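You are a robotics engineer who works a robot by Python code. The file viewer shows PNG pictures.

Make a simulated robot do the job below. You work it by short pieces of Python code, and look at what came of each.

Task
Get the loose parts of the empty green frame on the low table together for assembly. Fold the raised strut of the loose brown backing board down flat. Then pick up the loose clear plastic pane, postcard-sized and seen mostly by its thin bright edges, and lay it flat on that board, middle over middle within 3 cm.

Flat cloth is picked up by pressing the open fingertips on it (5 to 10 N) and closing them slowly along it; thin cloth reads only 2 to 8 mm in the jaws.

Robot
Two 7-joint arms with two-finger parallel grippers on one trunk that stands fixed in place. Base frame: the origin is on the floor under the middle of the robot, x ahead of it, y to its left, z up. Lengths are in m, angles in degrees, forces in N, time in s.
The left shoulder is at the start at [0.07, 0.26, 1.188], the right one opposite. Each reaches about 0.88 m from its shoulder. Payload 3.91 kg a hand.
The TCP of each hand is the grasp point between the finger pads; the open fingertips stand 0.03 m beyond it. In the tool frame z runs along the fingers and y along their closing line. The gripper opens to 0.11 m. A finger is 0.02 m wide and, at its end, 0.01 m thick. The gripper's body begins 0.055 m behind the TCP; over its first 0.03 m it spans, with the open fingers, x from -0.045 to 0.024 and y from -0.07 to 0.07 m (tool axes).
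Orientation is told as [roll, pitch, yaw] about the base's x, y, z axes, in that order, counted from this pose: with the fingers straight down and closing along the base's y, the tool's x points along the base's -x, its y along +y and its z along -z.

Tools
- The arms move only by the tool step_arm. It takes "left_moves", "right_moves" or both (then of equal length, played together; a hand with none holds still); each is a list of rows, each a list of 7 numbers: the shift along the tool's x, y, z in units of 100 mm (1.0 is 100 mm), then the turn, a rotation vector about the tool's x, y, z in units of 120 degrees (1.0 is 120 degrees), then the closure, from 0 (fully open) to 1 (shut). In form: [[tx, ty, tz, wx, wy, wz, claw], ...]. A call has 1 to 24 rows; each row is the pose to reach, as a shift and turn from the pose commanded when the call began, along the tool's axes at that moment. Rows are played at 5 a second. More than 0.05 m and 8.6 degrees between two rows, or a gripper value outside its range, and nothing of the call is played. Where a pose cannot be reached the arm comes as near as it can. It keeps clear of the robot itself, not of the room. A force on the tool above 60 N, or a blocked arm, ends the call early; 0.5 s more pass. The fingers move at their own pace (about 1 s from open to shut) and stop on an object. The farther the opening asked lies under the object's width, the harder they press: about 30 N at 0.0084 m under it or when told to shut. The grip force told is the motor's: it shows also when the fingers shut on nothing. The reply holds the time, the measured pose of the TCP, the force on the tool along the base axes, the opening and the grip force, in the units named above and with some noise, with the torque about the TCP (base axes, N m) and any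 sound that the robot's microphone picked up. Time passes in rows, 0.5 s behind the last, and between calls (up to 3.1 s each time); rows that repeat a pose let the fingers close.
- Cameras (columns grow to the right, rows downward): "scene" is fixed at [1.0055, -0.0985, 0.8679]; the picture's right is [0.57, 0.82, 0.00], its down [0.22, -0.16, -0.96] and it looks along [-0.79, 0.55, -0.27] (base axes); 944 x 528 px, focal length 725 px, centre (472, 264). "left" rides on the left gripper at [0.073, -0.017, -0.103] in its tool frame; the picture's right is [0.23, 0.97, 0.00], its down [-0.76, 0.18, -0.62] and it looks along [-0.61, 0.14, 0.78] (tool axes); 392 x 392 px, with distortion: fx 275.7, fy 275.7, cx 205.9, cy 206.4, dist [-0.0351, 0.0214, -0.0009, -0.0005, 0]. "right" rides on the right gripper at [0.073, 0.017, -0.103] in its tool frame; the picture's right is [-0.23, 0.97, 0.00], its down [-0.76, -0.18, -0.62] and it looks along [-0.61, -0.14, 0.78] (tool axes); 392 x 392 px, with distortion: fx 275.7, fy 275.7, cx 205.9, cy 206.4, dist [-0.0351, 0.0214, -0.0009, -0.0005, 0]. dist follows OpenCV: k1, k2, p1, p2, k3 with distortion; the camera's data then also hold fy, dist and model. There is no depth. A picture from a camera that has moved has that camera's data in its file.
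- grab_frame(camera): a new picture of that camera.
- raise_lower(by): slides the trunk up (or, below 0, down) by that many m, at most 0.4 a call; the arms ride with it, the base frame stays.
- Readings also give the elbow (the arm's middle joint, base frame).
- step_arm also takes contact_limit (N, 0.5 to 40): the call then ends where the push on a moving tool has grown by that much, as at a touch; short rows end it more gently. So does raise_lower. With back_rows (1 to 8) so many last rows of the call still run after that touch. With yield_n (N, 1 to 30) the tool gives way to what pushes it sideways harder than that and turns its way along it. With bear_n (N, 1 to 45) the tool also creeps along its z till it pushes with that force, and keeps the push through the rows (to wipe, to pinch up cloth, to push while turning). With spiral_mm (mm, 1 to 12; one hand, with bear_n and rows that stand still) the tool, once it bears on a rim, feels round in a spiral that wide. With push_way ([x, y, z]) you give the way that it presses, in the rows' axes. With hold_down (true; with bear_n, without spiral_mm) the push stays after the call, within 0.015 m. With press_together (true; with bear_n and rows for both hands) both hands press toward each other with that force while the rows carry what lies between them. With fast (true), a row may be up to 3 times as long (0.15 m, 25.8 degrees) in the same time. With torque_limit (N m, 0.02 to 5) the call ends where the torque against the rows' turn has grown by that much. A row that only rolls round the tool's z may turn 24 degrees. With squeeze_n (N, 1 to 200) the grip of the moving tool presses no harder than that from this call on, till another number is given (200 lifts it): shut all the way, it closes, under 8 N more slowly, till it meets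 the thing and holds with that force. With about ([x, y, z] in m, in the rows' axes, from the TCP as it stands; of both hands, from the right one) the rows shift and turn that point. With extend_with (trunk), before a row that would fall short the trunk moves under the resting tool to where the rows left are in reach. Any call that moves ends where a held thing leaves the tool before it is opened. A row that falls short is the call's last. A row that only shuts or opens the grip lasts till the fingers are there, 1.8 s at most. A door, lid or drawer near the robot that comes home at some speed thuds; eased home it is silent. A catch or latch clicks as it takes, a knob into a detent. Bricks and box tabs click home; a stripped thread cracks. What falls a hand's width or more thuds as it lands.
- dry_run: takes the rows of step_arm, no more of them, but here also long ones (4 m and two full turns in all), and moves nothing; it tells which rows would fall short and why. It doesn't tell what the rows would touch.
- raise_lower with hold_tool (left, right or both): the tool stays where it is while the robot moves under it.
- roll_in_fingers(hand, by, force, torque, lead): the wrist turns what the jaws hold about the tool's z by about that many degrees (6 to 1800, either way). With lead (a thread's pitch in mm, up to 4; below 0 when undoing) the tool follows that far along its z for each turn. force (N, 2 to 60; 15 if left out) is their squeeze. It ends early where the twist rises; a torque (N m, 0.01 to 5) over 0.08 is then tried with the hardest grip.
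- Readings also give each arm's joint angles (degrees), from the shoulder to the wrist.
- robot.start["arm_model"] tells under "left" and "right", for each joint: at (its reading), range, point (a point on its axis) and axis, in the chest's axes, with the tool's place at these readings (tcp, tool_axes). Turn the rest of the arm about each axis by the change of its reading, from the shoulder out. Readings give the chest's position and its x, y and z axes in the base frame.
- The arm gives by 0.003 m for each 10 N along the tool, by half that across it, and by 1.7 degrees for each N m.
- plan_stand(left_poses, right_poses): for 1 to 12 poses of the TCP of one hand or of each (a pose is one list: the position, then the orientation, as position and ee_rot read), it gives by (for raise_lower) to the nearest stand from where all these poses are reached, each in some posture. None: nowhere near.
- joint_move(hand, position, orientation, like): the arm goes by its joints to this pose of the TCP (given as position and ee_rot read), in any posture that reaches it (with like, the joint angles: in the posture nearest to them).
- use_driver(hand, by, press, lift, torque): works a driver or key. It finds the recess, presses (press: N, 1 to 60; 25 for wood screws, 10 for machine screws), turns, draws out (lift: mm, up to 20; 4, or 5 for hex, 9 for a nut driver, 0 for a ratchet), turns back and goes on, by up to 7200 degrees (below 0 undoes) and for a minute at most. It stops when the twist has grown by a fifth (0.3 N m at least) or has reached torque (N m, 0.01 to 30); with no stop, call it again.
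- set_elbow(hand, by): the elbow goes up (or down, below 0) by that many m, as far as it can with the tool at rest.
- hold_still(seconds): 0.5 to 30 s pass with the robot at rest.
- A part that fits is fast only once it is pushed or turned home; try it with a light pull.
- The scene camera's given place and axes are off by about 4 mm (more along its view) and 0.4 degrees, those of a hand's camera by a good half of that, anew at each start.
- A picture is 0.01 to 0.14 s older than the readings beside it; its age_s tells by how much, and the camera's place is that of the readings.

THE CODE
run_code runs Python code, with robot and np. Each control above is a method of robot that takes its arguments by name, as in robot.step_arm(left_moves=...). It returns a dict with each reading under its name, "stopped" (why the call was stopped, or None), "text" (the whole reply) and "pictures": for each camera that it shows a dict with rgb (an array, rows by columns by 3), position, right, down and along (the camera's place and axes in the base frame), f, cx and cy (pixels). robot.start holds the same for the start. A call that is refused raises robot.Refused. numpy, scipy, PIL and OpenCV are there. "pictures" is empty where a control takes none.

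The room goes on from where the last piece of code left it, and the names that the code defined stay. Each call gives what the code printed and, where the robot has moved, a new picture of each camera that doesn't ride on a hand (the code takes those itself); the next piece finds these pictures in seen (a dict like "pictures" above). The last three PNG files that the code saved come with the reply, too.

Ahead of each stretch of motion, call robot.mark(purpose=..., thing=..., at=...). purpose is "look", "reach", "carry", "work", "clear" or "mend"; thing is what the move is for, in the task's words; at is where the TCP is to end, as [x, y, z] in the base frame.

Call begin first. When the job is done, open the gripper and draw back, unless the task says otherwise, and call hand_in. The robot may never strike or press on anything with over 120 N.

Request:
begin()

```text
The code runs in /workdir/runs/start0.
clock: 0.0
left_position: [0.1944, 0.6356, 0.6413]
left_ee_rot: [0.0, 0.0, 0.0]
left_ft_force: [-0.3, 0.1, 0.3]
left_wrist_torque: [-0.01, -0.01, 0.02]
left_width: 0.1101
left_grasp_force: 0.1
left_joint angles: [-35.2, 63.7, 6.5, 85.0, -56.8, -18.5, 69.6]
left_elbow: [0.0006, 0.5993, 1.0329]
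right_position: [0.3131, 0.0444, 0.6753]
right_ee_rot: [0.1, -0.1, 0.0]
right_ft_force: [0.3, -0.3, -0.4]
right_wrist_torque: [0.01, 0.0, 0.0]
right_width: 0.1101
right_grasp_force: 0.0
right_joint angles: [4.5, -6.3, -50.1, 97.1, -2.3, -104.8, 52.6]
right_elbow: [0.1181, -0.195, 0.8201]
trunk travel left (down, up): [-0.698, 0.242]
chest position: [-0.0008, 0.0006, 1.1879]
chest axes: [[1.0, 0.0004, -0.0001], [-0.0004, 1.0, -0.0003], [0.0001, 0.0003, 1.0]]
at 0 s; pictures: scene
```

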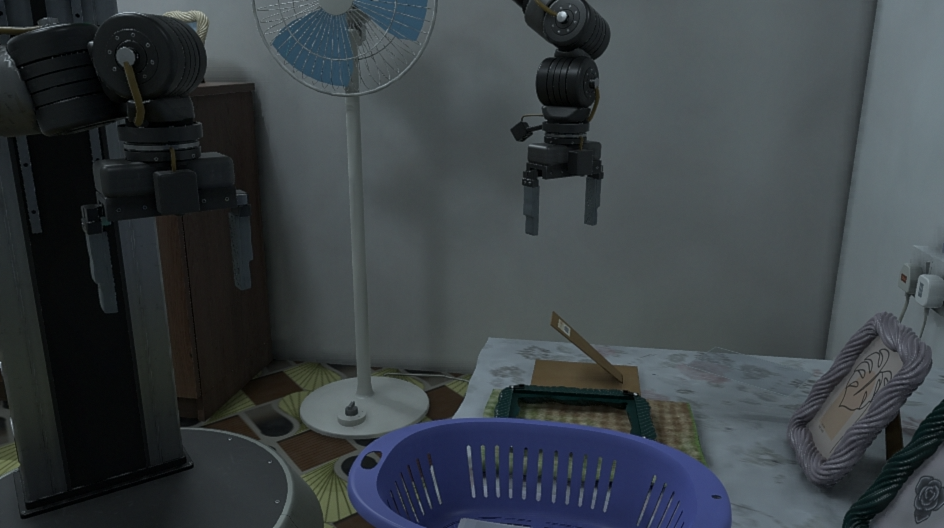

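```python
from PIL import Image
import json
print({k:v for k,v in robot.start.items() if k not in ('pictures','text')})
pics={}
for c in ['scene','left','right']:
    r=robot.grab_frame(camera=c)
    p=r['pictures'][c]
    pics[c]=p
    print(c,{k:v for k,v in p.items() if k!='rgb'})
im=Image.fromarray(pics['scene']['rgb'])
im.crop((440,280,760,528)).resize((1280,992),Image.LANCZOS).save('s.png')
for c in ['left','right']:
    Image.fromarray(pics[c]['rgb']).resize((784,784),Image.LANCZOS).save(c+'.png')
```

```text
{'stopped': None, 'clock': 0.0, 'left_position': [0.1944, 0.6356, 0.6413], 'left_ee_rot': [0.0, 0.0, 0.0], 'left_ft_force': [-0.3, 0.1, 0.3], 'left_wrist_torque': [-0.01, -0.01, 0.02], 'left_width': 0.1101, 'left_grasp_force': 0.1, 'left_joint angles': [-35.2, 63.7, 6.5, 85.0, -56.8, -18.5, 69.6], 'left_elbow': [0.0006, 0.5993, 1.0329], 'right_position': [0.3131, 0.0444, 0.6753], 'right_ee_rot': [0.1, -0.1, 0.0], 'right_ft_force': [0.3, -0.3, -0.4], 'right_wrist_torque': [0.01, 0.0, 0.0], 'right_width': 0.1101, 'right_grasp_force': 0.0, 'right_joint angles': [4.5, -6.3, -50.1, 97.1, -2.3, -104.8, 52.6], 'right_elbow': [0.1181, -0.195, 0.8201], 'trunk travel left (down, up)': [-0.698, 0.242], 'chest position': [-0.0008, 0.0006, 1.1879], 'chest axes': [[1.0, 0.0004, -0.0001], [-0.0004, 1.0, -0.0003], [0.0001, 0.0003, 1.0]], 'arm_model': {'left': {'at': [-35.22, 63.74, 6.55, 84.98, -56.79, -18.5, 69.6], 'range': [[-66.0, 170.0], [-23.0, 147.0], [-147.0, 147.0], [2.0, 144.0], [-84.0, 84.0], [-115.0, 115.0], [-172.0, 172.0]], 'point': [[0.0699, 0.1874, 0.0001], [0.0699, 0.2598, 0.0002], [0.041, 0.3616, -0.0409], [0.0004, 0.6007, -0.1517], [0.1862, 0.6582, -0.282], [0.1948, 0.6352, -0.3555], [0.1948, 0.6352, -0.4105]], 'axis': [[0.0, -1.0, -0.0003], [0.817, 0.0002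, -0.5767], [0.2552, -0.8969, 0.3612], [-0.4207, -0.4394, -0.7937], [0.3303, -0.889, 0.3171], [-0.9373, -0.3484, -0.0004], [-0.0003, -0.0004, 1.0]], 'slides': [False, False, False, False, False, False, False], 'tcp': [0.1948, 0.6352, -0.5455], 'tool_axes': [[-1.0, 0.0001, -0.0003], [0.0001, 1.0, 0.0004], [0.0003, 0.0004, -1.0]]}, 'right': {'at': [4.54, -6.3, -50.1, 97.07, -2.27, -104.82, 52.57], 'range': [[-66.0, 170.0], [-23.0, 147.0], [-147.0, 147.0], [2.0, 144.0], [-84.0, 84.0], [-115.0, 115.0], [-172.0, 172.0]], 'point': [[0.0699, -0.1882, 0.0], [0.0699, -0.2605, 0.0], [0.0789, -0.248, -0.1125], [0.1194, -0.1952, -0.3707], [0.2677, -0.0165, -0.3413], [0.3132, 0.0431, -0.3215], [0.3132, 0.043, -0.3765]], 'axis': [[0.0, -1.0, -0.0003], [-0.9969, 0.0, -0.0792], [0.0788, 0.11, -0.9908], [0.7703, -0.6376, -0.0096], [0.156, 0.203, -0.9667], [0.7942, -0.6076, 0.0006], [0.0006, -0.0002, -1.0]], 'slides': [False, False, False, False, False, False, False], 'tcp': [0.3133, 0.043, -0.5115], 'tool_axes': [[-1.0, -0.0003, -0.0006], [-0.0003, 1.0, -0.0002], [0.0006, -0.0002, -1.0]]}}}
scene {'position': array([ 1.0055, -0.0985,  0.8679]), 'right': array([0.5726, 0.8198, 0.    ]), 'down': array([ 0.2243, -0.1567, -0.9618]), 'along': array([-0.7886,  0.5507, -0.2736]), 'f': 725.3, 'cx': 472.0, 'cy': 264.0, 'age_s': 0.095}
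left {'position': array([0.1226, 0.6194, 0.7448]), 'right': array([-2.274e-01,  9.738e-01,  1.000e-04]), 'down': array([0.7615, 0.1778, 0.6233]), 'along': array([ 0.6069,  0.1419, -0.782 ]), 'f': 275.7, 'cx': 205.9, 'cy': 206.4, 'fy': 275.7, 'dist': array([-0.0351,  0.0214, -0.0009, -0.0005,  0.    ]), 'model': 'radial', 'age_s': 0.055}
right {'position': array([0.2415, 0.0611, 0.7786]), 'right': array([ 2.271e-01,  9.739e-01, -2.000e-04]), 'down': array([ 0.7613, -0.1774,  0.6236]), 'along': array([ 0.6073, -0.1418, -0.7817]), 'f': 275.7, 'cx': 205.9, 'cy': 206.4, 'fy': 275.7, 'dist': array([-0.0351,  0.0214, -0.0009, -0.0005,  0.    ]), 'model': 'radial', 'age_s': 0.026}
at 0 s; pictures: s.png, left.png, right.png
```

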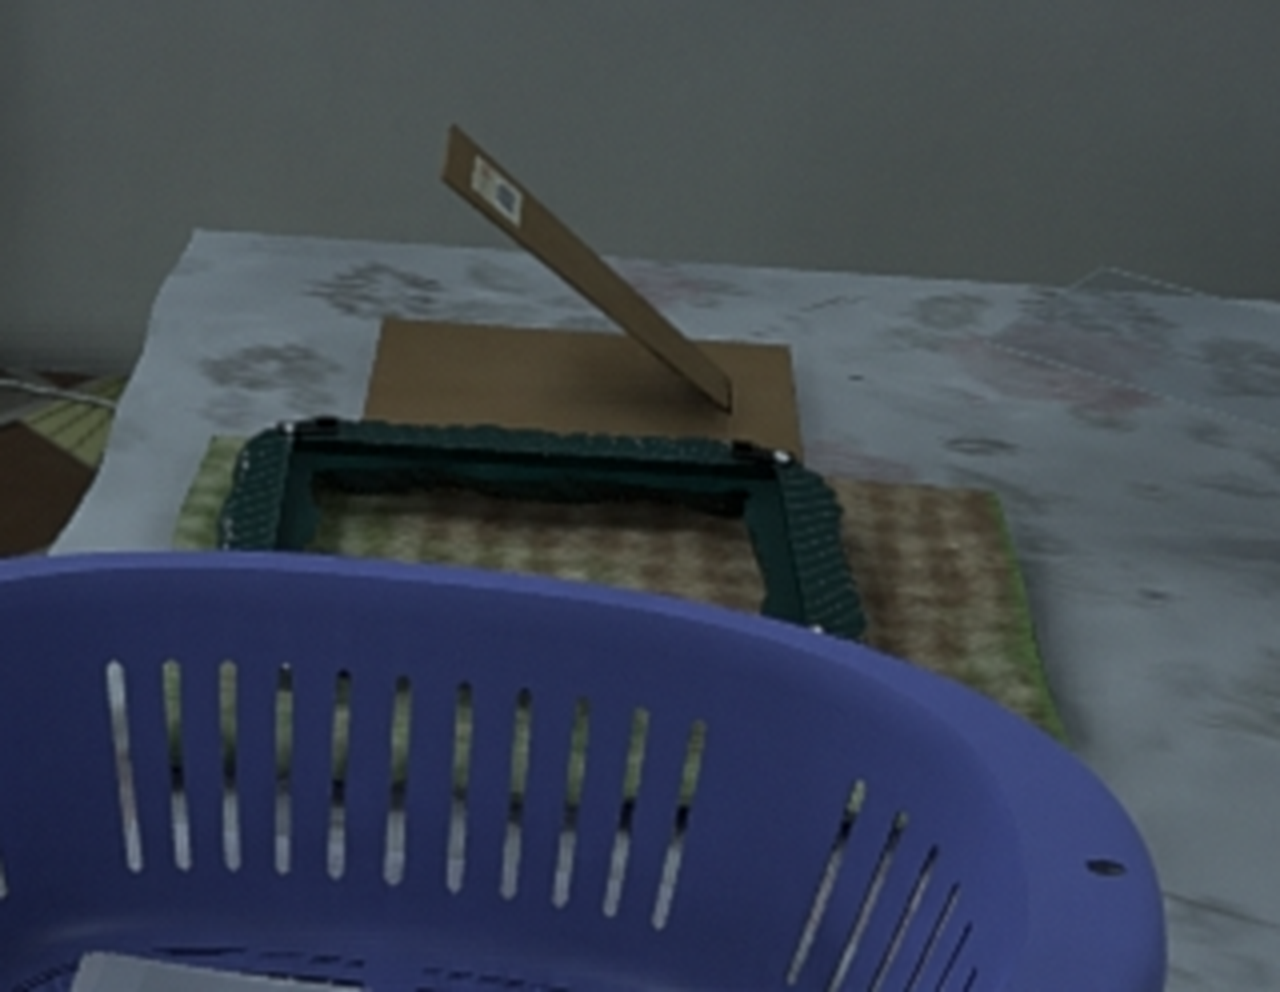

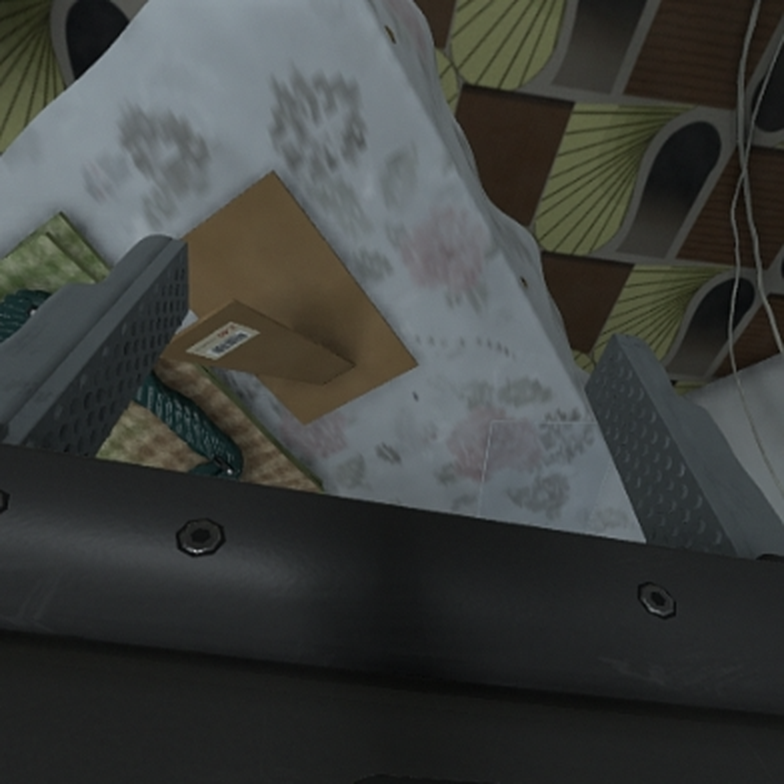

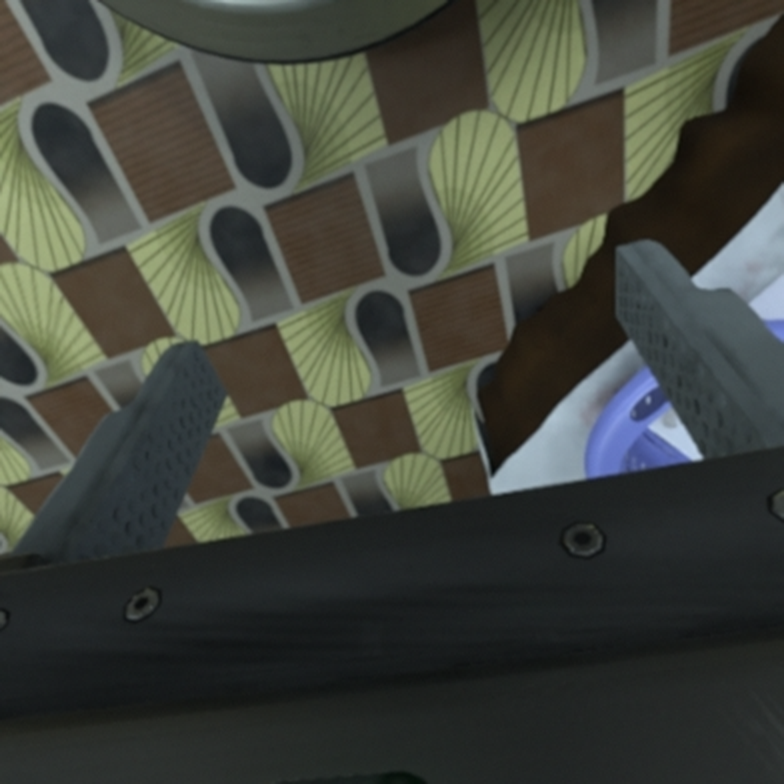

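```python
import cv2
from scipy.spatial.transform import Rotation as Rot
def avg(c,n=8):
    ps=[robot.grab_frame(camera=c)['pictures'][c] for _ in range(n)]
    p=dict(ps[-1]); p['rgb']=np.mean([q['rgb'].astype(float) for q in ps],0)
    for k in ['position','right','down','along']:
        p[k]=np.mean([q[k] for q in ps],0)
    return p
def ray(p,u,v):
    if 'dist' in p:
        K=np.array([[p['f'],0,p['cx']],[0,p['fy'],p['cy']],[0,0,1]])
        x,y=cv2.undistortPoints(np.array([[[u,v]]],float),K,np.array(p['dist'],float))[0,0]
    else: x,y=(u-p['cx'])/p['f'],(v-p['cy'])/p['f']
    d=x*np.array(p['right'])+y*np.array(p['down'])+np.array(p['along'])
    return np.array(p['position']),d/np.linalg.norm(d)
def onz(p,u,v,z):
    o,d=ray(p,u,v); return o+d*(z-o[2])/d[2]
def tri(obs):
    A=np.zeros((3,3));b=np.zeros(3);rs=[ray(*o) for o in obs]
    for o,d in rs:
        M=np.eye(3)-np.outer(d,d);A+=M;b+=M@o
    X=np.linalg.solve(A,b)
    return X,[np.linalg.norm(np.cross(X-o,d)) for o,d in rs]
def proj(p,X):
    X=np.atleast_2d(X)-p['position']
    x=X@p['right']/(X@p['along']);y=X@p['down']/(X@p['along'])
    if 'dist' in p:
        k1,k2,p1,p2,k3=p['dist'];r2=x*x+y*y;s=1+k1*r2+k2*r2*r2
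        x,y=x*s+2*p1*x*y+p2*(r2+2*x*x),y*s+p1*(r2+2*y*y)+2*p2*x*y
    return np.stack([x*p['f']+p['cx'],y*p['f']+p['cy']],1)
from PIL import ImageDraw
def crop(p,box,s,name,lo=None,hi=None,pts=None,grid=20):
    a=p['rgb'][box[1]:box[3],box[0]:box[2]].astype(float)
    if lo is None: lo,hi=np.percentile(a,0.5),np.percentile(a,99.9)
    a=np.clip((a-lo)/(hi-lo)*255,0,255).astype(np.uint8)
    im=Image.fromarray(a).resize((a.shape[1]*s,a.shape[0]*s),Image.BICUBIC)
    d=ImageDraw.Draw(im)
    if grid:
        for u in range(-(-box[0]//grid)*grid,box[2],grid):
            x=(u-box[0]+.5)*s; d.line([x,0,x,10],fill='yellow'); d.text((x+2,10),str(u),fill='yellow')
        for v in range(-(-box[1]//grid)*grid,box[3],grid):
            y=(v-box[1]+.5)*s; d.line([0,y,10,y],fill='yellow'); d.text((12,y-5),str(v),fill='yellow')
    if pts is not None:
        for u,v in pts:
            x=(u-box[0]+.5)*s;y=(v-box[1]+.5)*s; d.ellipse([x-3,y-3,x+3,y+3],outline='red')
    im.save(name)
S0=avg('scene',12);L0=avg('left',12)
crop(S0,(660,320,840,410),7,'a.png',50,150)
crop(S0,(510,300,670,400),8,'b.png',10,150)
crop(L0,(60,60,350,290),4,'c.png',20,170)
print(robot.grab_frame(camera='scene')['text'])
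```

```text
taken
at 0 s; pictures: a.png, b.png, c.png
```

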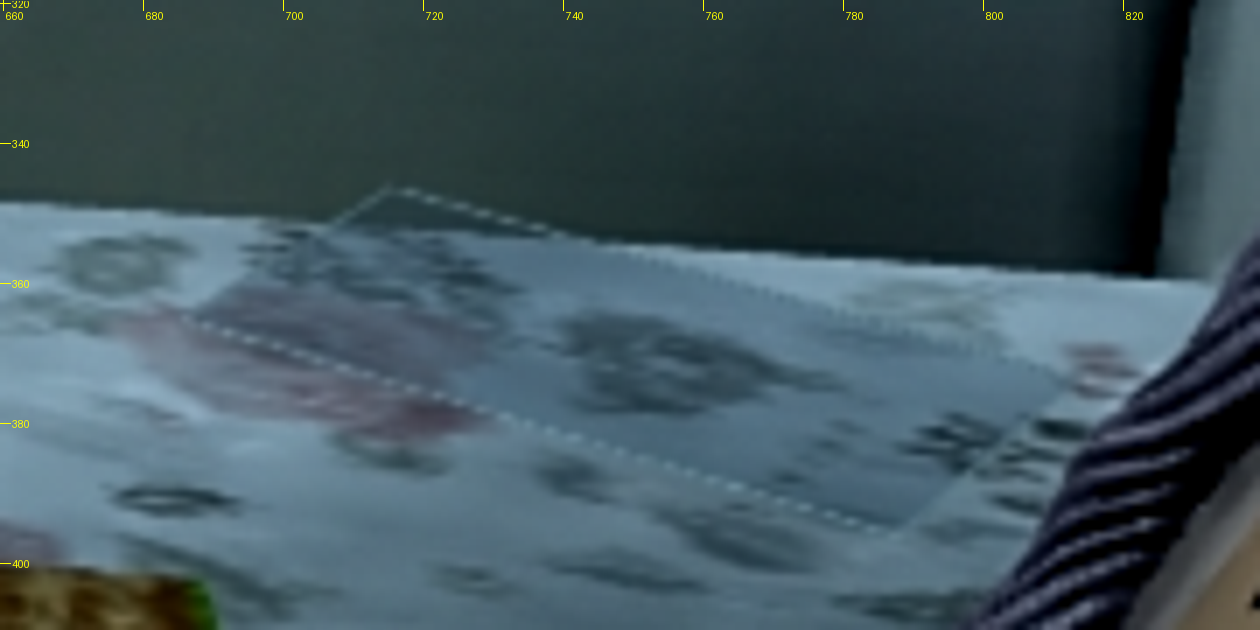

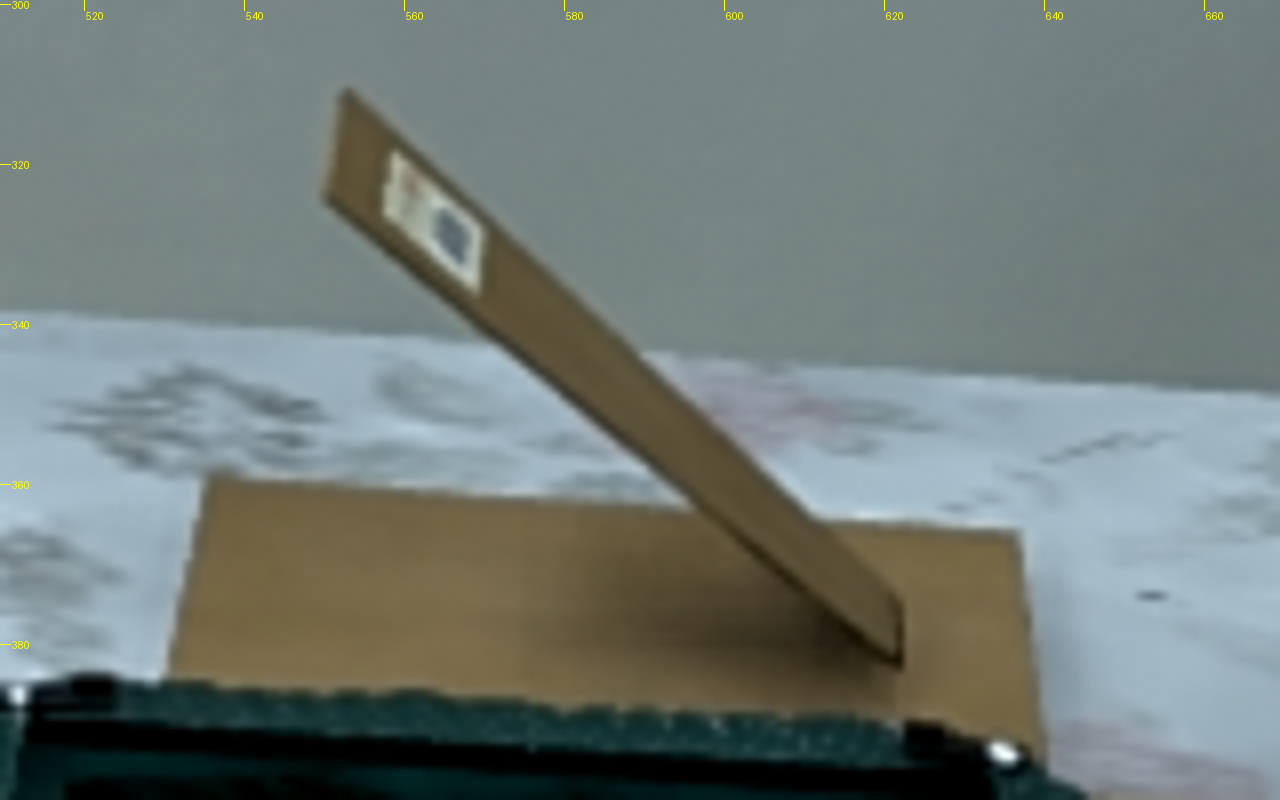

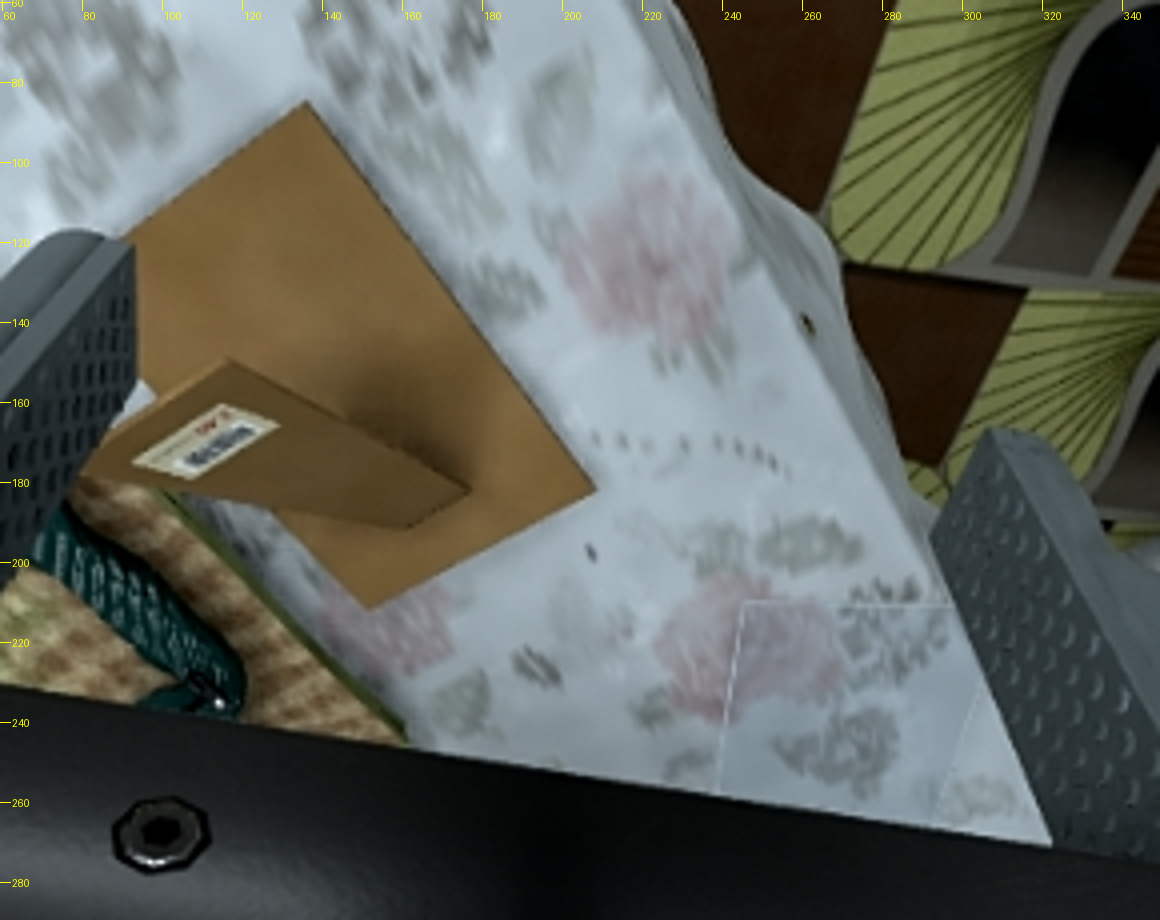

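```python
def cp(box,s,x,y): return (box[0]+x/s-.5,box[1]+y/s-.5)
A=lambda x,y:cp((660,320),7,x,y);B=lambda x,y:cp((510,300),8,x,y);C=lambda x,y:cp((60,60),4,x,y)
pairs={'board far-left':(B(207,477),C(306,101)),'board far-right':(B(1019,532),C(597,490)),
'strut tip far':(B(347,87),C(229,358)),'strut tip near':(B(324,198),C(80,474)),'hinge far':(B(901,600),C(471,490)),'hinge near':(B(901,664),C(408,529)),
'pane c':(A(183,318),C(744,602)),'speck':(B(1152,596),C(591,552)),'speck2':(A(175,498),C(536,667))}
P={}
for k,(a,b) in pairs.items():
    X,e=tri([(S0,*a),(L0,*b)]);P[k]=X;print(k,X.round(4),np.round(e,4))
for z in [0.44,0.445,0.45,0.455]:
    q=np.array([onz(S0,*A(*a),z) for a in [(183,318),(395,187),(1075,378),(893,533)]])
    print(z,q.round(4).tolist(),[np.linalg.norm(q[i]-q[(i+1)%4]).round(4) for i in range(4)])
```

```text
board far-left [0.2218 0.5647 0.4265] [0.0014 0.0014]
board far-right [0.3282 0.6723 0.426 ] [0.0013 0.0013]
strut tip far [0.2554 0.567  0.5143] [0.0014 0.0014]
strut tip near [0.2952 0.5299 0.5133] [0.0007 0.0007]
hinge far [0.338  0.6302 0.4268] [0.0018 0.0018]
hinge near [0.358  0.6105 0.4276] [0.0009 0.0009]
pane c [0.3653 0.7379 0.4246] [0.001 0.001]
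speck [0.3569 0.6768 0.4227] [0.0011 0.0011]
speck2 [0.4186 0.6694 0.4221] [0.0019 0.0019]
0.44 [[0.3872, 0.7106, 0.44], [0.3674, 0.8058, 0.44], [0.5095, 0.8339, 0.44], [0.5289, 0.7402, 0.44]] [np.float64(0.0973), np.float64(0.1448), np.float64(0.0957), np.float64(0.1448)]
0.445 [[0.3944, 0.7011, 0.445], [0.3748, 0.7953, 0.445], [0.5153, 0.823, 0.445], [0.5345, 0.7304, 0.445]] [np.float64(0.0962), np.float64(0.1432), np.float64(0.0946), np.float64(0.1431)]
0.45 [[0.4017, 0.6917, 0.45], [0.3823, 0.7847, 0.45], [0.5211, 0.8121, 0.45], [0.5401, 0.7206, 0.45]] [np.float64(0.095), np.float64(0.1415), np.float64(0.0935), np.float64(0.1414)]
0.455 [[0.4089, 0.6822, 0.455], [0.3897, 0.7741, 0.455], [0.5269, 0.8012, 0.455], [0.5456, 0.7108, 0.455]] [np.float64(0.0939), np.float64(0.1398), np.float64(0.0924), np.float64(0.1397)]
at 0 s; pictures: none, as the robot has not moved
```

```python
zt=0.423
pane=np.array([onz(S0,*A(*a),zt+0.001) for a in [(183,318),(395,187),(1075,378),(893,533)]])
print(pane.round(4),[np.linalg.norm(pane[i]-pane[(i+1)%4]).round(4) for i in range(4)])
edge=np.array([onz(S0,*a,zt) for a in [B(0,312),B(1279,393),A(0,203),A(1200,281),(489,337.5)]])
print('edge scene',edge.round(4))
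edgeL=np.array([onz(L0,*a,zt) for a in [C(625,20),C(760,265),C(925,545)]])
print('edge left',edgeL.round(4))
print('pane left', np.array([onz(L0,*a,zt+.001) for a in [C(744,602),C(950,606),C(718,790),C(935,815),C(978,695)]]).round(4))
print('board', np.array([onz(L0,*a,zt+.003) for a in [C(306,101),C(597,490),C(368,610),C(125,238)]]).round(4))
e=edge[3]-edge[0];e/=np.linalg.norm(e);n=np.array([-e[1],e[0],0]);print(e,n,np.degrees(np.arctan2(e[1],e[0])))
print((pane-edge[0])@n,(pane-edge[0])@e,(edgeL-edge[0])@n)
# room
for nm,a,z in [('wall foot',(450,376),0),('wall foot',(290,361),0),('fan base',(364,405),0.03),('frame foot',(830,487),zt),('frame foot',(795,450),zt),('frame strut',(897,460),zt)]:
    X=onz(S0,*a,z);print(nm,X.round(3),((X-edge[0])@n).round(3),((X-edge[0])@e).round(3))
for a in [(345,198),(391,177)]:
    X=onz(L0,*a,0);print('wall L',X.round(3),((X-edge[0])@n).round(3),((X-edge[0])@e).round(3))
crop(S0,(0,0,944,528),2,'a.png',0,160,grid=50)
crop(L0,(0,0,392,392),3,'b.png',0,170,grid=50)
crop(S0,(480,0,640,250),5,'c.png',0,110,grid=50)
```

```text
[[0.3641 0.7408 0.424 ]
 [0.3435 0.8397 0.424 ]
 [0.4909 0.8687 0.424 ]
 [0.5111 0.7715 0.424 ]] [np.float64(0.101), np.float64(0.1503), np.float64(0.0993), np.float64(0.1502)]
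edge scene [[0.1262 0.5908 0.423 ]
 [0.306  0.7727 0.423 ]
 [0.2967 0.7602 0.423 ]
 [0.477  0.9412 0.423 ]
 [0.1033 0.5658 0.423 ]]
edge left [[0.1821 0.6441 0.423 ]
 [0.2385 0.7009 0.423 ]
 [0.3251 0.7934 0.423 ]]
pane left [[0.3648 0.7372 0.424 ]
 [0.3489 0.814  0.424 ]
 [0.4685 0.7597 0.424 ]
 [0.4629 0.8598 0.424 ]
 [0.3897 0.8453 0.424 ]]
board [[0.221  0.5636 0.426 ]
 [0.3272 0.6713 0.426 ]
 [0.3991 0.6    0.426 ]
 [0.272  0.514  0.426 ]]
[0.70756122 0.70665205 0.        ] [-0.70665205  0.70756122  0.        ] 44.963165383413426
[-0.06195357  0.02252354 -0.06107822 -0.1441149 ] [0.27427163 0.32955908 0.45441794 0.39998711] [-0.00172323 -0.00143491  0.00280309]
wall foot [-0.58   0.933  0.   ] 0.741 -0.258
wall foot [-0.941  0.601  0.   ] 0.761 -0.748
fan base [-0.505  0.626  0.03 ] 0.471 -0.422
frame foot [0.664 0.61  0.423] -0.366 0.394
frame foot [0.598 0.65  0.423] -0.292 0.376
frame strut [0.678 0.726 0.423] -0.294 0.486
wall L [0.558 1.207 0.   ] 0.131 0.741
wall L [0.448 1.308 0.   ] 0.28 0.734
at 0 s; pictures: a.png, b.png, c.png
```

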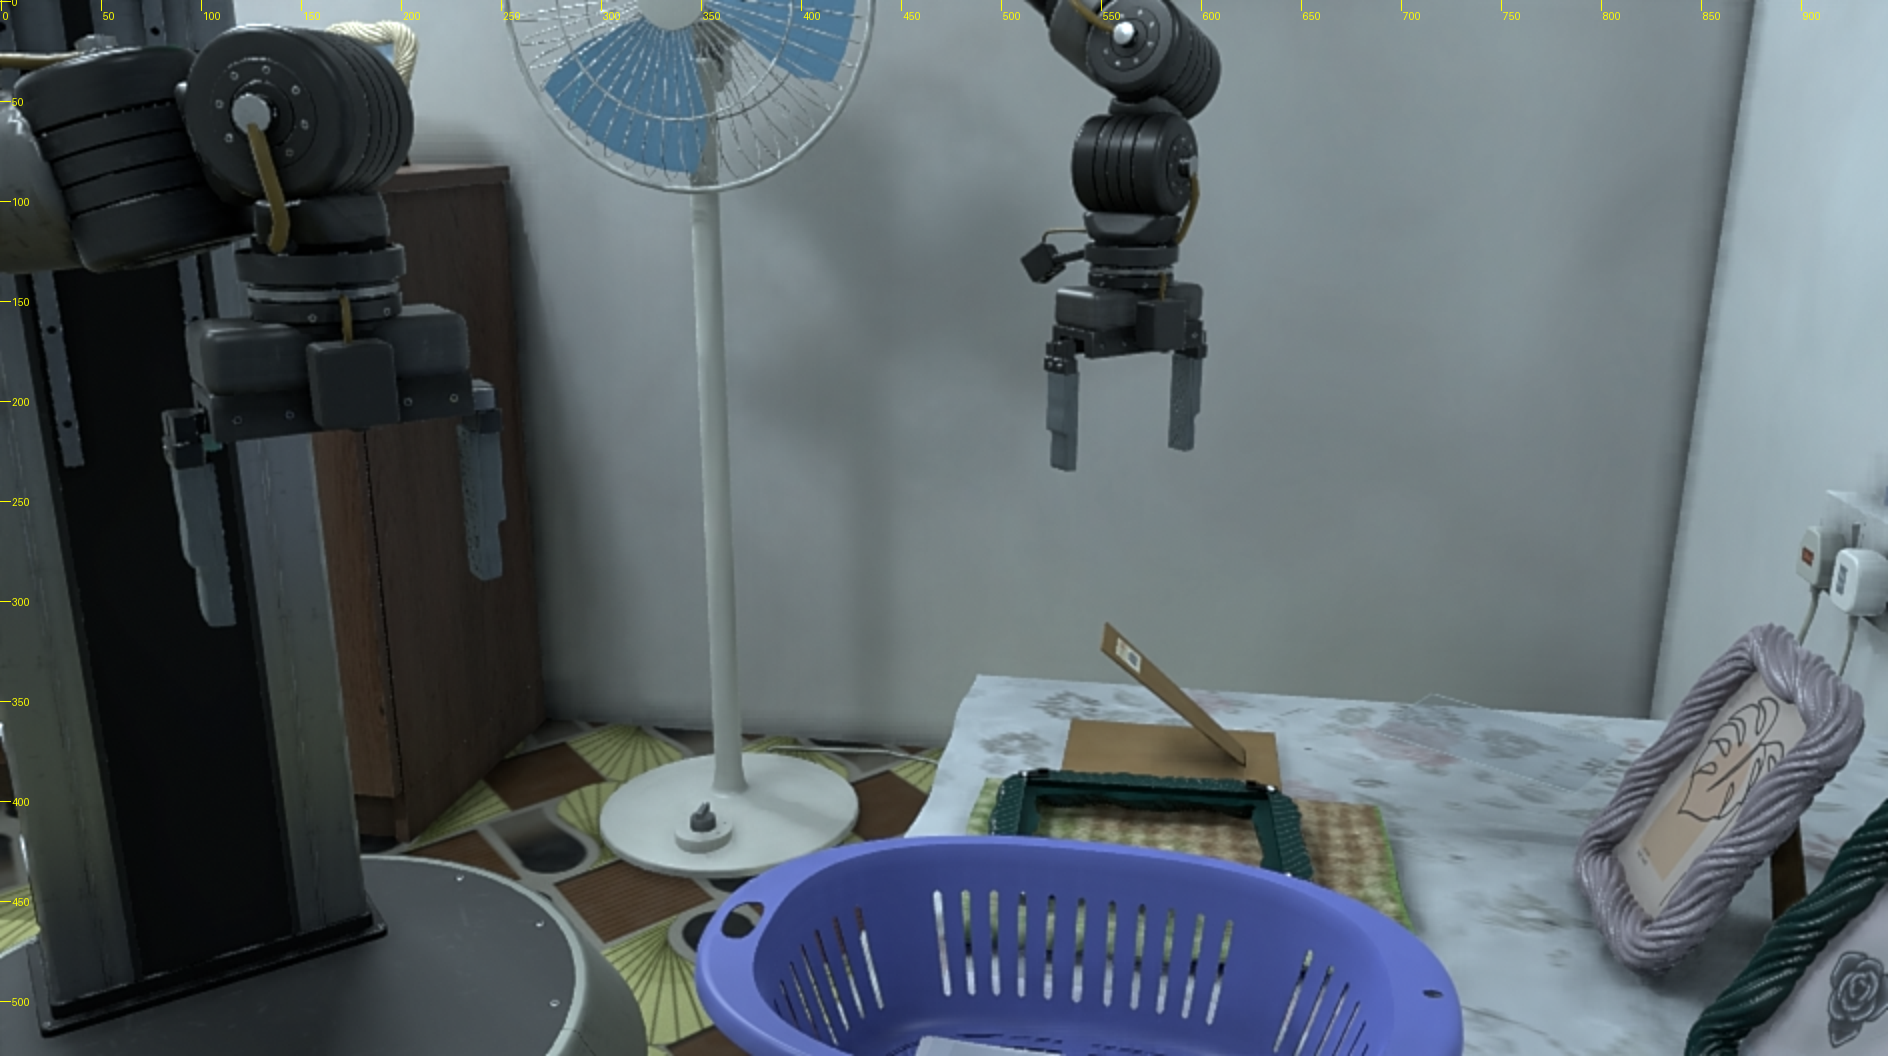

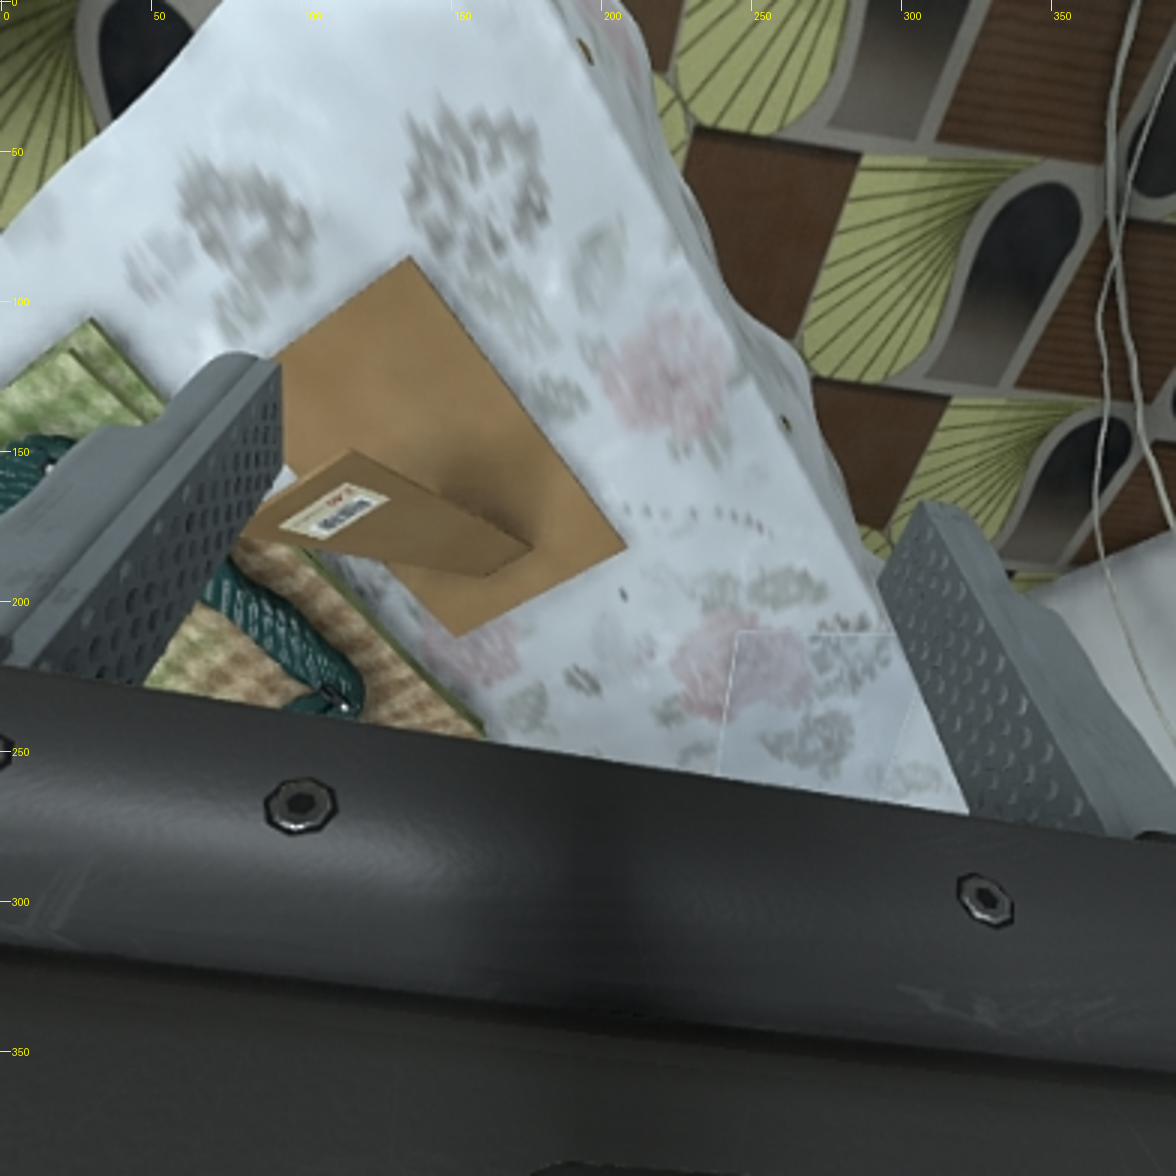

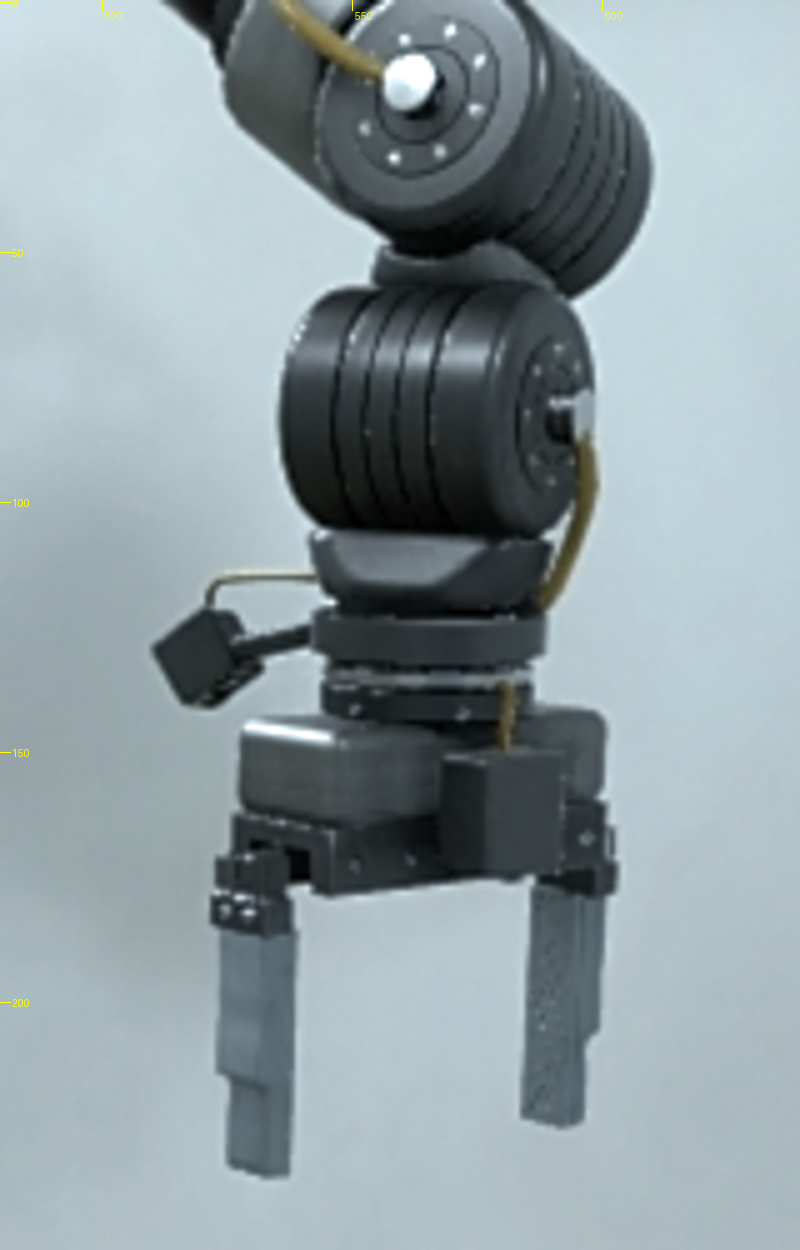

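```python
pc=pane.mean(0);print(pc)
r=robot.plan_stand(left_poses=[[0.295,0.567,0.56,0,0,45],[0.277,0.55,0.458,0,0,45],[pc[0],pc[1],0.452,0,0,11.7],[pc[0],pc[1],0.52,0,0,11.7],[0.31,0.582,0.46,0,0,45]])
print(r)
print(robot.plan_stand(left_poses=[[0.295,0.567,0.56,0,0,45],[0.277,0.55,0.458,0,0,45]]))
R0=avg('right',4)
for z in [0.15,0.2,0.25,0.3,0.35]:
    print(z,[onz(R0,*a,z)[:2].round(3).tolist() for a in [(60,8),(100,25),(145,31),(190,20),(222,2)]])
    print('   ',[onz(S0,*a,z)[:2].round(3).tolist() for a in [(185,428),(250,439),(285,465),(293,490),(285,525)]])
print([onz(R0,*a,zt).round(3) for a in [(247,243),(390,95)]],[onz(R0,*a,0.3).round(3) for a in [(243,195),(390,15)]])
```

```text
[0.42741163 0.80517957 0.424     ]
{'stopped': None, 'text': 'by: -0.5', 'by': -0.5, 'pictures': {}}
{'stopped': None, 'text': 'by: -0.2', 'by': -0.2, 'pictures': {}}
0.15 [[0.207, -0.211], [0.248, -0.15], [0.277, -0.069], [0.28, 0.021], [0.267, 0.086]]
    [[-0.404, 0.181], [-0.286, 0.273], [-0.156, 0.295], [-0.071, 0.277], [0.014, 0.229]]
0.2 [[0.209, -0.189], [0.248, -0.133], [0.275, -0.059], [0.277, 0.024], [0.265, 0.084]]
    [[-0.306, 0.161], [-0.196, 0.248], [-0.075, 0.267], [0.004, 0.25], [0.083, 0.206]]
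0.25 [[0.212, -0.167], [0.247, -0.117], [0.272, -0.048], [0.274, 0.027], [0.263, 0.082]]
    [[-0.208, 0.142], [-0.106, 0.222], [0.006, 0.24], [0.079, 0.224], [0.152, 0.184]]
0.3 [[0.215, -0.146], [0.247, -0.1], [0.269, -0.038], [0.271, 0.031], [0.261, 0.08]]
    [[-0.11, 0.122], [-0.016, 0.196], [0.087, 0.213], [0.154, 0.198], [0.222, 0.161]]
0.35 [[0.218, -0.124], [0.246, -0.083], [0.266, -0.028], [0.268, 0.034], [0.259, 0.078]]
    [[-0.012, 0.103], [0.074, 0.17], [0.167, 0.185], [0.229, 0.172], [0.291, 0.138]]
[array([0.619, 0.051, 0.423]), array([0.396, 0.264, 0.423])] [array([0.601, 0.059, 0.3  ]), array([0.33 , 0.313, 0.3  ])]
at 0 s; pictures: scene
```

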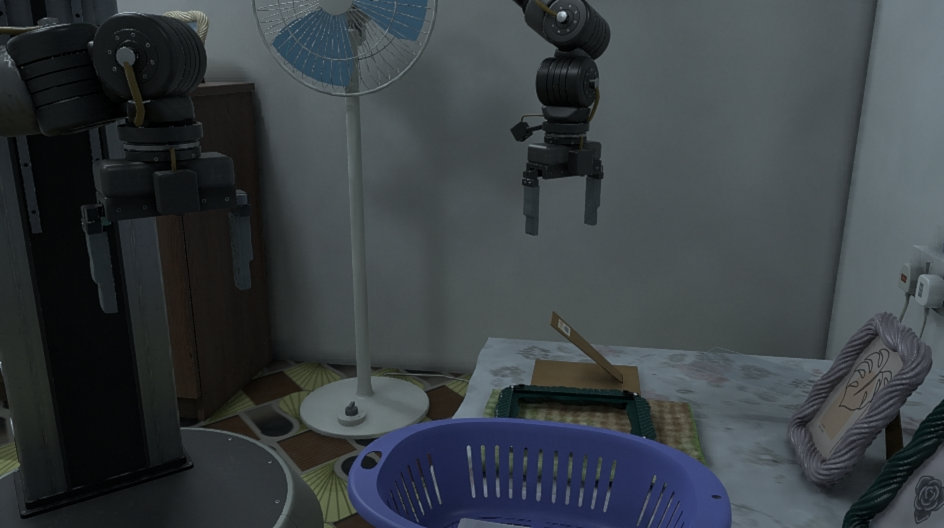

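```python
from scipy.optimize import least_squares
AM=robot.start['arm_model']
def fk(h,q,cz):
    m=AM[h];Rm=np.eye(3);t=np.zeros(3);pts=[]
    for i in range(7):
        p=np.array(m['point'][i]);a=np.array(m['axis'][i]);a/=np.linalg.norm(a)
        pts.append(Rm@p+t)
        Ri=Rot.from_rotvec(a*np.radians(q[i]-m['at'][i])).as_matrix()
        t=t+Rm@(p-Ri@p);Rm=Rm@Ri
    o=np.array([0,0,cz])
    return Rm@np.array(m['tcp'])+t+o,Rm@np.array(m['tool_axes']).T,np.array(pts)+o
R00=np.diag([-1.,1,-1])
def Rof(rpy): return Rot.from_euler('xyz',rpy,degrees=True).as_matrix()@R00
def ik(h,pos,rpy,cz,q0):
    rg=np.array(AM[h]['range']);q0=np.clip(q0,rg[:,0]+.1,rg[:,1]-.1)
    def f(q):
        p,Rm,_=fk(h,q,cz)
        return np.r_[(p-pos)*1000,np.degrees(Rot.from_matrix(Rm@Rof(rpy).T).as_rotvec())*3,(q-q0)*0.02]
    s=least_squares(f,q0,bounds=(rg[:,0],rg[:,1]))
    return s.x,np.linalg.norm(s.fun[:6])
for h in ['right','left']:
    q=np.array(AM[h]['at'])
    for dz in np.arange(0,0.51,0.05):
        q,er=ik(h,np.array(robot.start[h+'_position']),[0,0,0],1.187-dz,q)
        print(h,round(dz,2),q.round(0),round(er,1),fk(h,q,1.187-dz)[2][3].round(2))
for dz in [0.35,0.4,0.42,0.45,0.5]:
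    q2,er=ik('left',np.array([pc[0],pc[1],0.452]),[0,0,11.7],1.187-dz,q)
    print(dz,q2.round(0),round(er,1),fk('left',q2,1.187-dz)[2][3].round(2))
```

```text
right 0.0 [   5.   -6.  -50.   97.   -2. -105.   53.] 0.0 [ 0.12 -0.19  0.82]
right 0.05 [   6.   -8.  -50.  104.   -2. -114.   52.] 0.0 [ 0.13 -0.18  0.77]
right 0.1 [   6.   -7.  -51.  112.    0. -115.   51.] 22.2 [ 0.13 -0.19  0.72]
right 0.15 [   6.   -7.  -51.  120.    0. -115.   51.] 47.2 [ 0.13 -0.19  0.67]
right 0.2 [   6.   -7.  -51.  126.    0. -115.   51.] 71.4 [ 0.13 -0.19  0.62]
right 0.25 [   7.   -8.  -52.  132.    1. -115.   51.] 95.2 [ 0.14 -0.18  0.57]
right 0.3 [  74.   -3. -121.  144.   84. -115.   68.] 103.2 [ 0.43 -0.21  0.77]
right 0.35 [  78.   -4. -118.  144.   84. -115.   68.] 123.2 [ 0.43 -0.21  0.74]
right 0.4 [  81.   -5. -113.  144.   84. -115.   68.] 145.2 [ 0.44 -0.2   0.72]
right 0.45 [  85.   -5. -109.  144.   84. -115.   68.] 167.0 [ 0.44 -0.2   0.7 ]
right 0.5 [  90.   -5. -104.  144.   84. -115.   68.] 187.4 [ 0.44 -0.2   0.68]
left 0.0 [-35.  64.   7.  85. -57. -18.  70.] 0.0 [0.   0.6  1.04]
left 0.05 [-46.  66.  20.  93. -62. -18.  76.] 0.0 [-0.01  0.61  1.02]
left 0.1 [-53.  66.  35. 100. -71. -17.  80.] 0.0 [-0.02  0.61  0.99]
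left 0.15 [-58.  65.  48. 105. -82. -16.  84.] 0.0 [-0.03  0.61  0.95]
left 0.2 [-66.  66.  60. 110. -84. -11.  87.] 11.1 [-0.04  0.62  0.92]
left 0.25 [-66.  60.  69. 114. -84. -10.  85.] 44.2 [-0.08  0.6   0.86]
left 0.3 [-66.  55.  79. 119. -84.  -8.  83.] 72.0 [-0.1   0.59  0.8 ]
left 0.35 [-66.  51.  88. 123. -84.  -4.  83.] 96.0 [-0.12  0.57  0.75]
left 0.4 [-66.  49.  97. 126. -84.   1.  84.] 117.3 [-0.14  0.57  0.7 ]
left 0.45 [-66.  48. 105. 127. -84.   6.  86.] 136.8 [-0.14  0.56  0.65]
left 0.5 [-66.  48. 113. 128. -84.  11.  88.] 155.1 [-0.15  0.56  0.6 ]
0.35 [-66. 118.  -5.  62. -14.  30. 121.] 46.7 [0.24 0.6  0.88]
0.4 [-66. 121.  -9.  55. -12.  41. 124.] 22.9 [0.26 0.59 0.84]
0.42 [-66. 123. -12.  53. -11.  46. 126.] 14.8 [0.26 0.58 0.82]
0.45 [-66. 125. -15.  48.  -8.  54. 128.] 4.1 [0.27 0.58 0.79]
0.5 [-66. 124.   1.  38. -43.  58. 100.] 0.1 [0.28 0.57 0.75]
at 0 s; pictures: none, as the robot has not moved
```

```python
rng=np.random.default_rng(0)
def best(h,pos,rpy,dz,n=12):
    rg=np.array(AM[h]['range']);out=[]
    mid=rg.mean(1);half=(rg[:,1]-rg[:,0])/2
    for i in range(n):
        q0=mid+half*rng.uniform(-.7,.7,7)
        def f(q):
            p,Rm,_=fk(h,q,1.187-dz)
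            return np.r_[(p-pos)*1000,np.degrees(Rot.from_matrix(Rm@Rof(rpy).T).as_rotvec())*3,((q-mid)/half)**3*1.0]
        s=least_squares(f,q0,bounds=(rg[:,0],rg[:,1]),max_nfev=60)
        out.append((s.cost,np.linalg.norm(s.fun[:6]),s.x))
    out.sort(key=lambda t:t[0]);c,er,q=out[0]
    return round(er,1),q.round(0),fk(h,q,1.187-dz)[2][3].round(2)
for dz in [0.35,0.4,0.45,0.5]:
    print('pane',dz,*best('left',np.array([pc[0],pc[1],0.452]),[0,0,11.7],dz,6))
    print('pane up',dz,*best('left',np.array([pc[0],pc[1],0.51]),[0,0,11.7],dz,6))
    print('board',dz,*best('left',np.array([.31,.582,0.46]),[0,0,45],dz,6))
    print('strut',dz,*best('left',np.array([.295,.567,0.55]),[0,0,45],dz,6))
```

```text
pane 0.35 3.4 [  70.   52. -147.    8.  -38.   63.   99.] [0.29 0.55 0.73]
pane up 0.35 0.0 [ 47.  52.  40.  29. -39. -96. -11.] [0.25 0.57 0.71]
board 0.35 0.0 [ 39.  89. -63. 108. -67.  -8. 152.] [0.1  0.64 0.82]
strut 0.35 0.0 [ -6. 110. -24. 121. -54.   3. 163.] [0.11 0.62 0.95]
pane 0.4 0.0 [ 50.  55.  34.  21. -45. -89.  -5.] [0.24 0.58 0.68]
pane up 0.4 0.0 [ 55.  56.  38.  24. -54. -99.   2.] [0.25 0.58 0.7 ]
board 0.4 0.0 [-16. 104. -15. 113. -55.   0. 159.] [0.12 0.63 0.86]
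strut 0.4 0.0 [ -0. 116. -26. 123. -55.   9. 165.] [0.1  0.6  0.94]
pane 0.45 0.0 [ 59.  49.  17.  26.  51. -99. -89.] [0.29 0.55 0.64]
pane up 0.45 0.0 [  66.   59.   33.   20.  -61. -104.    8.] [0.25 0.59 0.69]
board 0.45 0.0 [ -6. 109. -21. 116. -58.   6. 161.] [0.11 0.62 0.85]
strut 0.45 0.0 [  5. 122. -25. 123. -57.  16. 165.] [0.08 0.59 0.93]
pane 0.5 0.0 [  64.   58.   34.   20.  -60. -103.    7.] [0.25 0.59 0.63]
pane up 0.5 0.0 [-53. 128. -18.  46. -26.  64. 114.] [0.27 0.56 0.8 ]
board 0.5 0.0 [ -2. 117. -23. 118. -56.  13. 162.] [0.1  0.6  0.85]
strut 0.5 0.0 [  8. 126. -22. 122. -60.  24. 164.] [0.07 0.57 0.9 ]
at 0 s; pictures: none, as the robot has not moved
```

```python
cmd={'left':(np.array([0.1944,0.6356,0.6413]),Rof([0,0,0])),'right':(np.array([0.3131,0.0444,0.6753]),Rof([0,0,0]))}
def row(h,p,Rm,c):
    p0,R_=cmd[h]
    return [*(R_.T@(np.array(p)-p0)*10),*(np.degrees(Rot.from_matrix(R_.T@Rm).as_rotvec())/120),c]
def line(h,p,rpy,n,c0,c1,ease=True):
    p0,R_=cmd[h];rv=Rot.from_matrix(R_.T@Rof(rpy)).as_rotvec();out=[]
    for i in range(1,n+1):
        s=i/n
        if ease: s=0.5*s+0.5*(3*s*s-2*s**3)
        out.append((p0+(np.array(p)-p0)*s,R_@Rot.from_rotvec(rv*s).as_matrix(),c0+(c1-c0)*s))
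    return out
def rows(h,w): return [[float(x) for x in row(h,*a)] for a in w]
for tgt in [(0.45,-0.12,0.76),(0.48,-0.15,0.76),(0.5,-0.2,0.78),(0.5,-0.2,0.72),(0.45,-0.28,0.78)]:
    q=np.array(AM['right']['at'])
    for p,_,_ in line('right',tgt,[0,0,0],9,0,0): q,er=ik('right',p,[0,0,0],1.187,q)
    print(tgt,q.round(0),round(er,1),fk('right',q,1.187)[2][3].round(3))
    print(robot.dry_run(right_moves=rows('right',line('right',tgt,[0,0,0],9,0,0)))['text'])
q=np.array(AM['left']['at'])
for s in np.linspace(0,1,8): q,er=ik('left',cmd['left'][0]*(1-s)+s*np.array([.295,.567,.64]),[0,0,45*s],1.187,q)
for dz in np.arange(0,0.41,0.05):
    q,er=ik('left',np.array([.295,.567,.64]),[0,0,45],1.187-dz,q);print(round(dz,2),q.round(0),round(er,1),fk('left',q,1.187-dz)[2][3].round(2))
```

```text
(0.45, -0.12, 0.76) [  11.   -4.  -20.  106.    0. -115.   20.] 12.2 [ 0.172 -0.223  0.823]
right hand would fall short: row 7, 8, 9 (row 7: joint 6 at its end (1 is at the shoulder); short by 0.029 m and 0.0 degrees; another posture of the arm reaches the last pose; with extend_with the robot looks for a place from which the rows are in reach)
(0.48, -0.15, 0.76) [  15.   -4.  -15.  102.    0. -115.   15.] 8.8 [ 0.195 -0.227  0.83 ]
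right hand would fall short: row 7, 8, 9 (row 7: joint 6 at its end (1 is at the shoulder); short by 0.022 m and 0.0 degrees; another posture of the arm reaches the last pose; with extend_with the robot looks for a place from which the rows are in reach)
(0.5, -0.2, 0.78) [  16.   -2.   -8.  103.    0. -115.    8.] 17.4 [ 0.207 -0.241  0.833]
right hand would fall short: row 6, 7, 8, 9 (row 6: joint 6 at its end (1 is at the shoulder); short by 0.043 m and 0.0 degrees; another posture of the arm reaches the last pose; with extend_with the robot looks for a place from which the rows are in reach)
(0.5, -0.2, 0.72) [  16.   -3.   -6.   94.   -4. -110.   10.] 0.0 [ 0.201 -0.237  0.832]
right hand would fall short: row 8, 9 (row 8: the arm would meet the robot's body; short by 0.031 m and 0.0 degrees; another posture of the arm reaches the last pose; with extend_with the robot looks for a place from which the rows are in reach)
(0.45, -0.28, 0.78) [   8.    0.    3.  115.    0. -115.   -3.] 25.7 [ 0.151 -0.265  0.816]
right hand would fall short: row 5, 6, 7, 8, 9 (row 5: joint 6 at its end (1 is at the shoulder); short by 0.03 m and 0.0 degrees; another posture of the arm reaches the last pose; with extend_with the robot looks for a place from which the rows are in reach)
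0.0 [ -9.  53.   1.  84. -76. -35. 121.] 0.0 [0.06 0.56 0.96]
0.05 [-11.  58.   5.  93. -83. -32. 131.] 0.0 [0.06 0.58 0.93]
0.1 [-13.  67.   3. 101. -84. -24. 142.] 0.0 [0.07 0.61 0.94]
0.15 [-17.  75.   6. 109. -84. -17. 150.] 0.0 [0.07 0.63 0.94]
0.2 [-29.  82.  20. 114. -84. -10. 155.] 0.0 [0.07 0.64 0.94]
0.25 [ -1. 105. -25. 120. -60.   1. 162.] 0.0 [0.1  0.63 1.02]
0.3 [  4. 111. -25. 122. -61.   7. 164.] 0.0 [0.09 0.62 1.01]
0.35 [  7. 117. -23. 123. -63.  14. 164.] 0.0 [0.08 0.6  1.  ]
0.4 [ 10. 122. -20. 123. -65.  22. 164.] 0.0 [0.07 0.59 0.98]
at 0 s; pictures: scene
```

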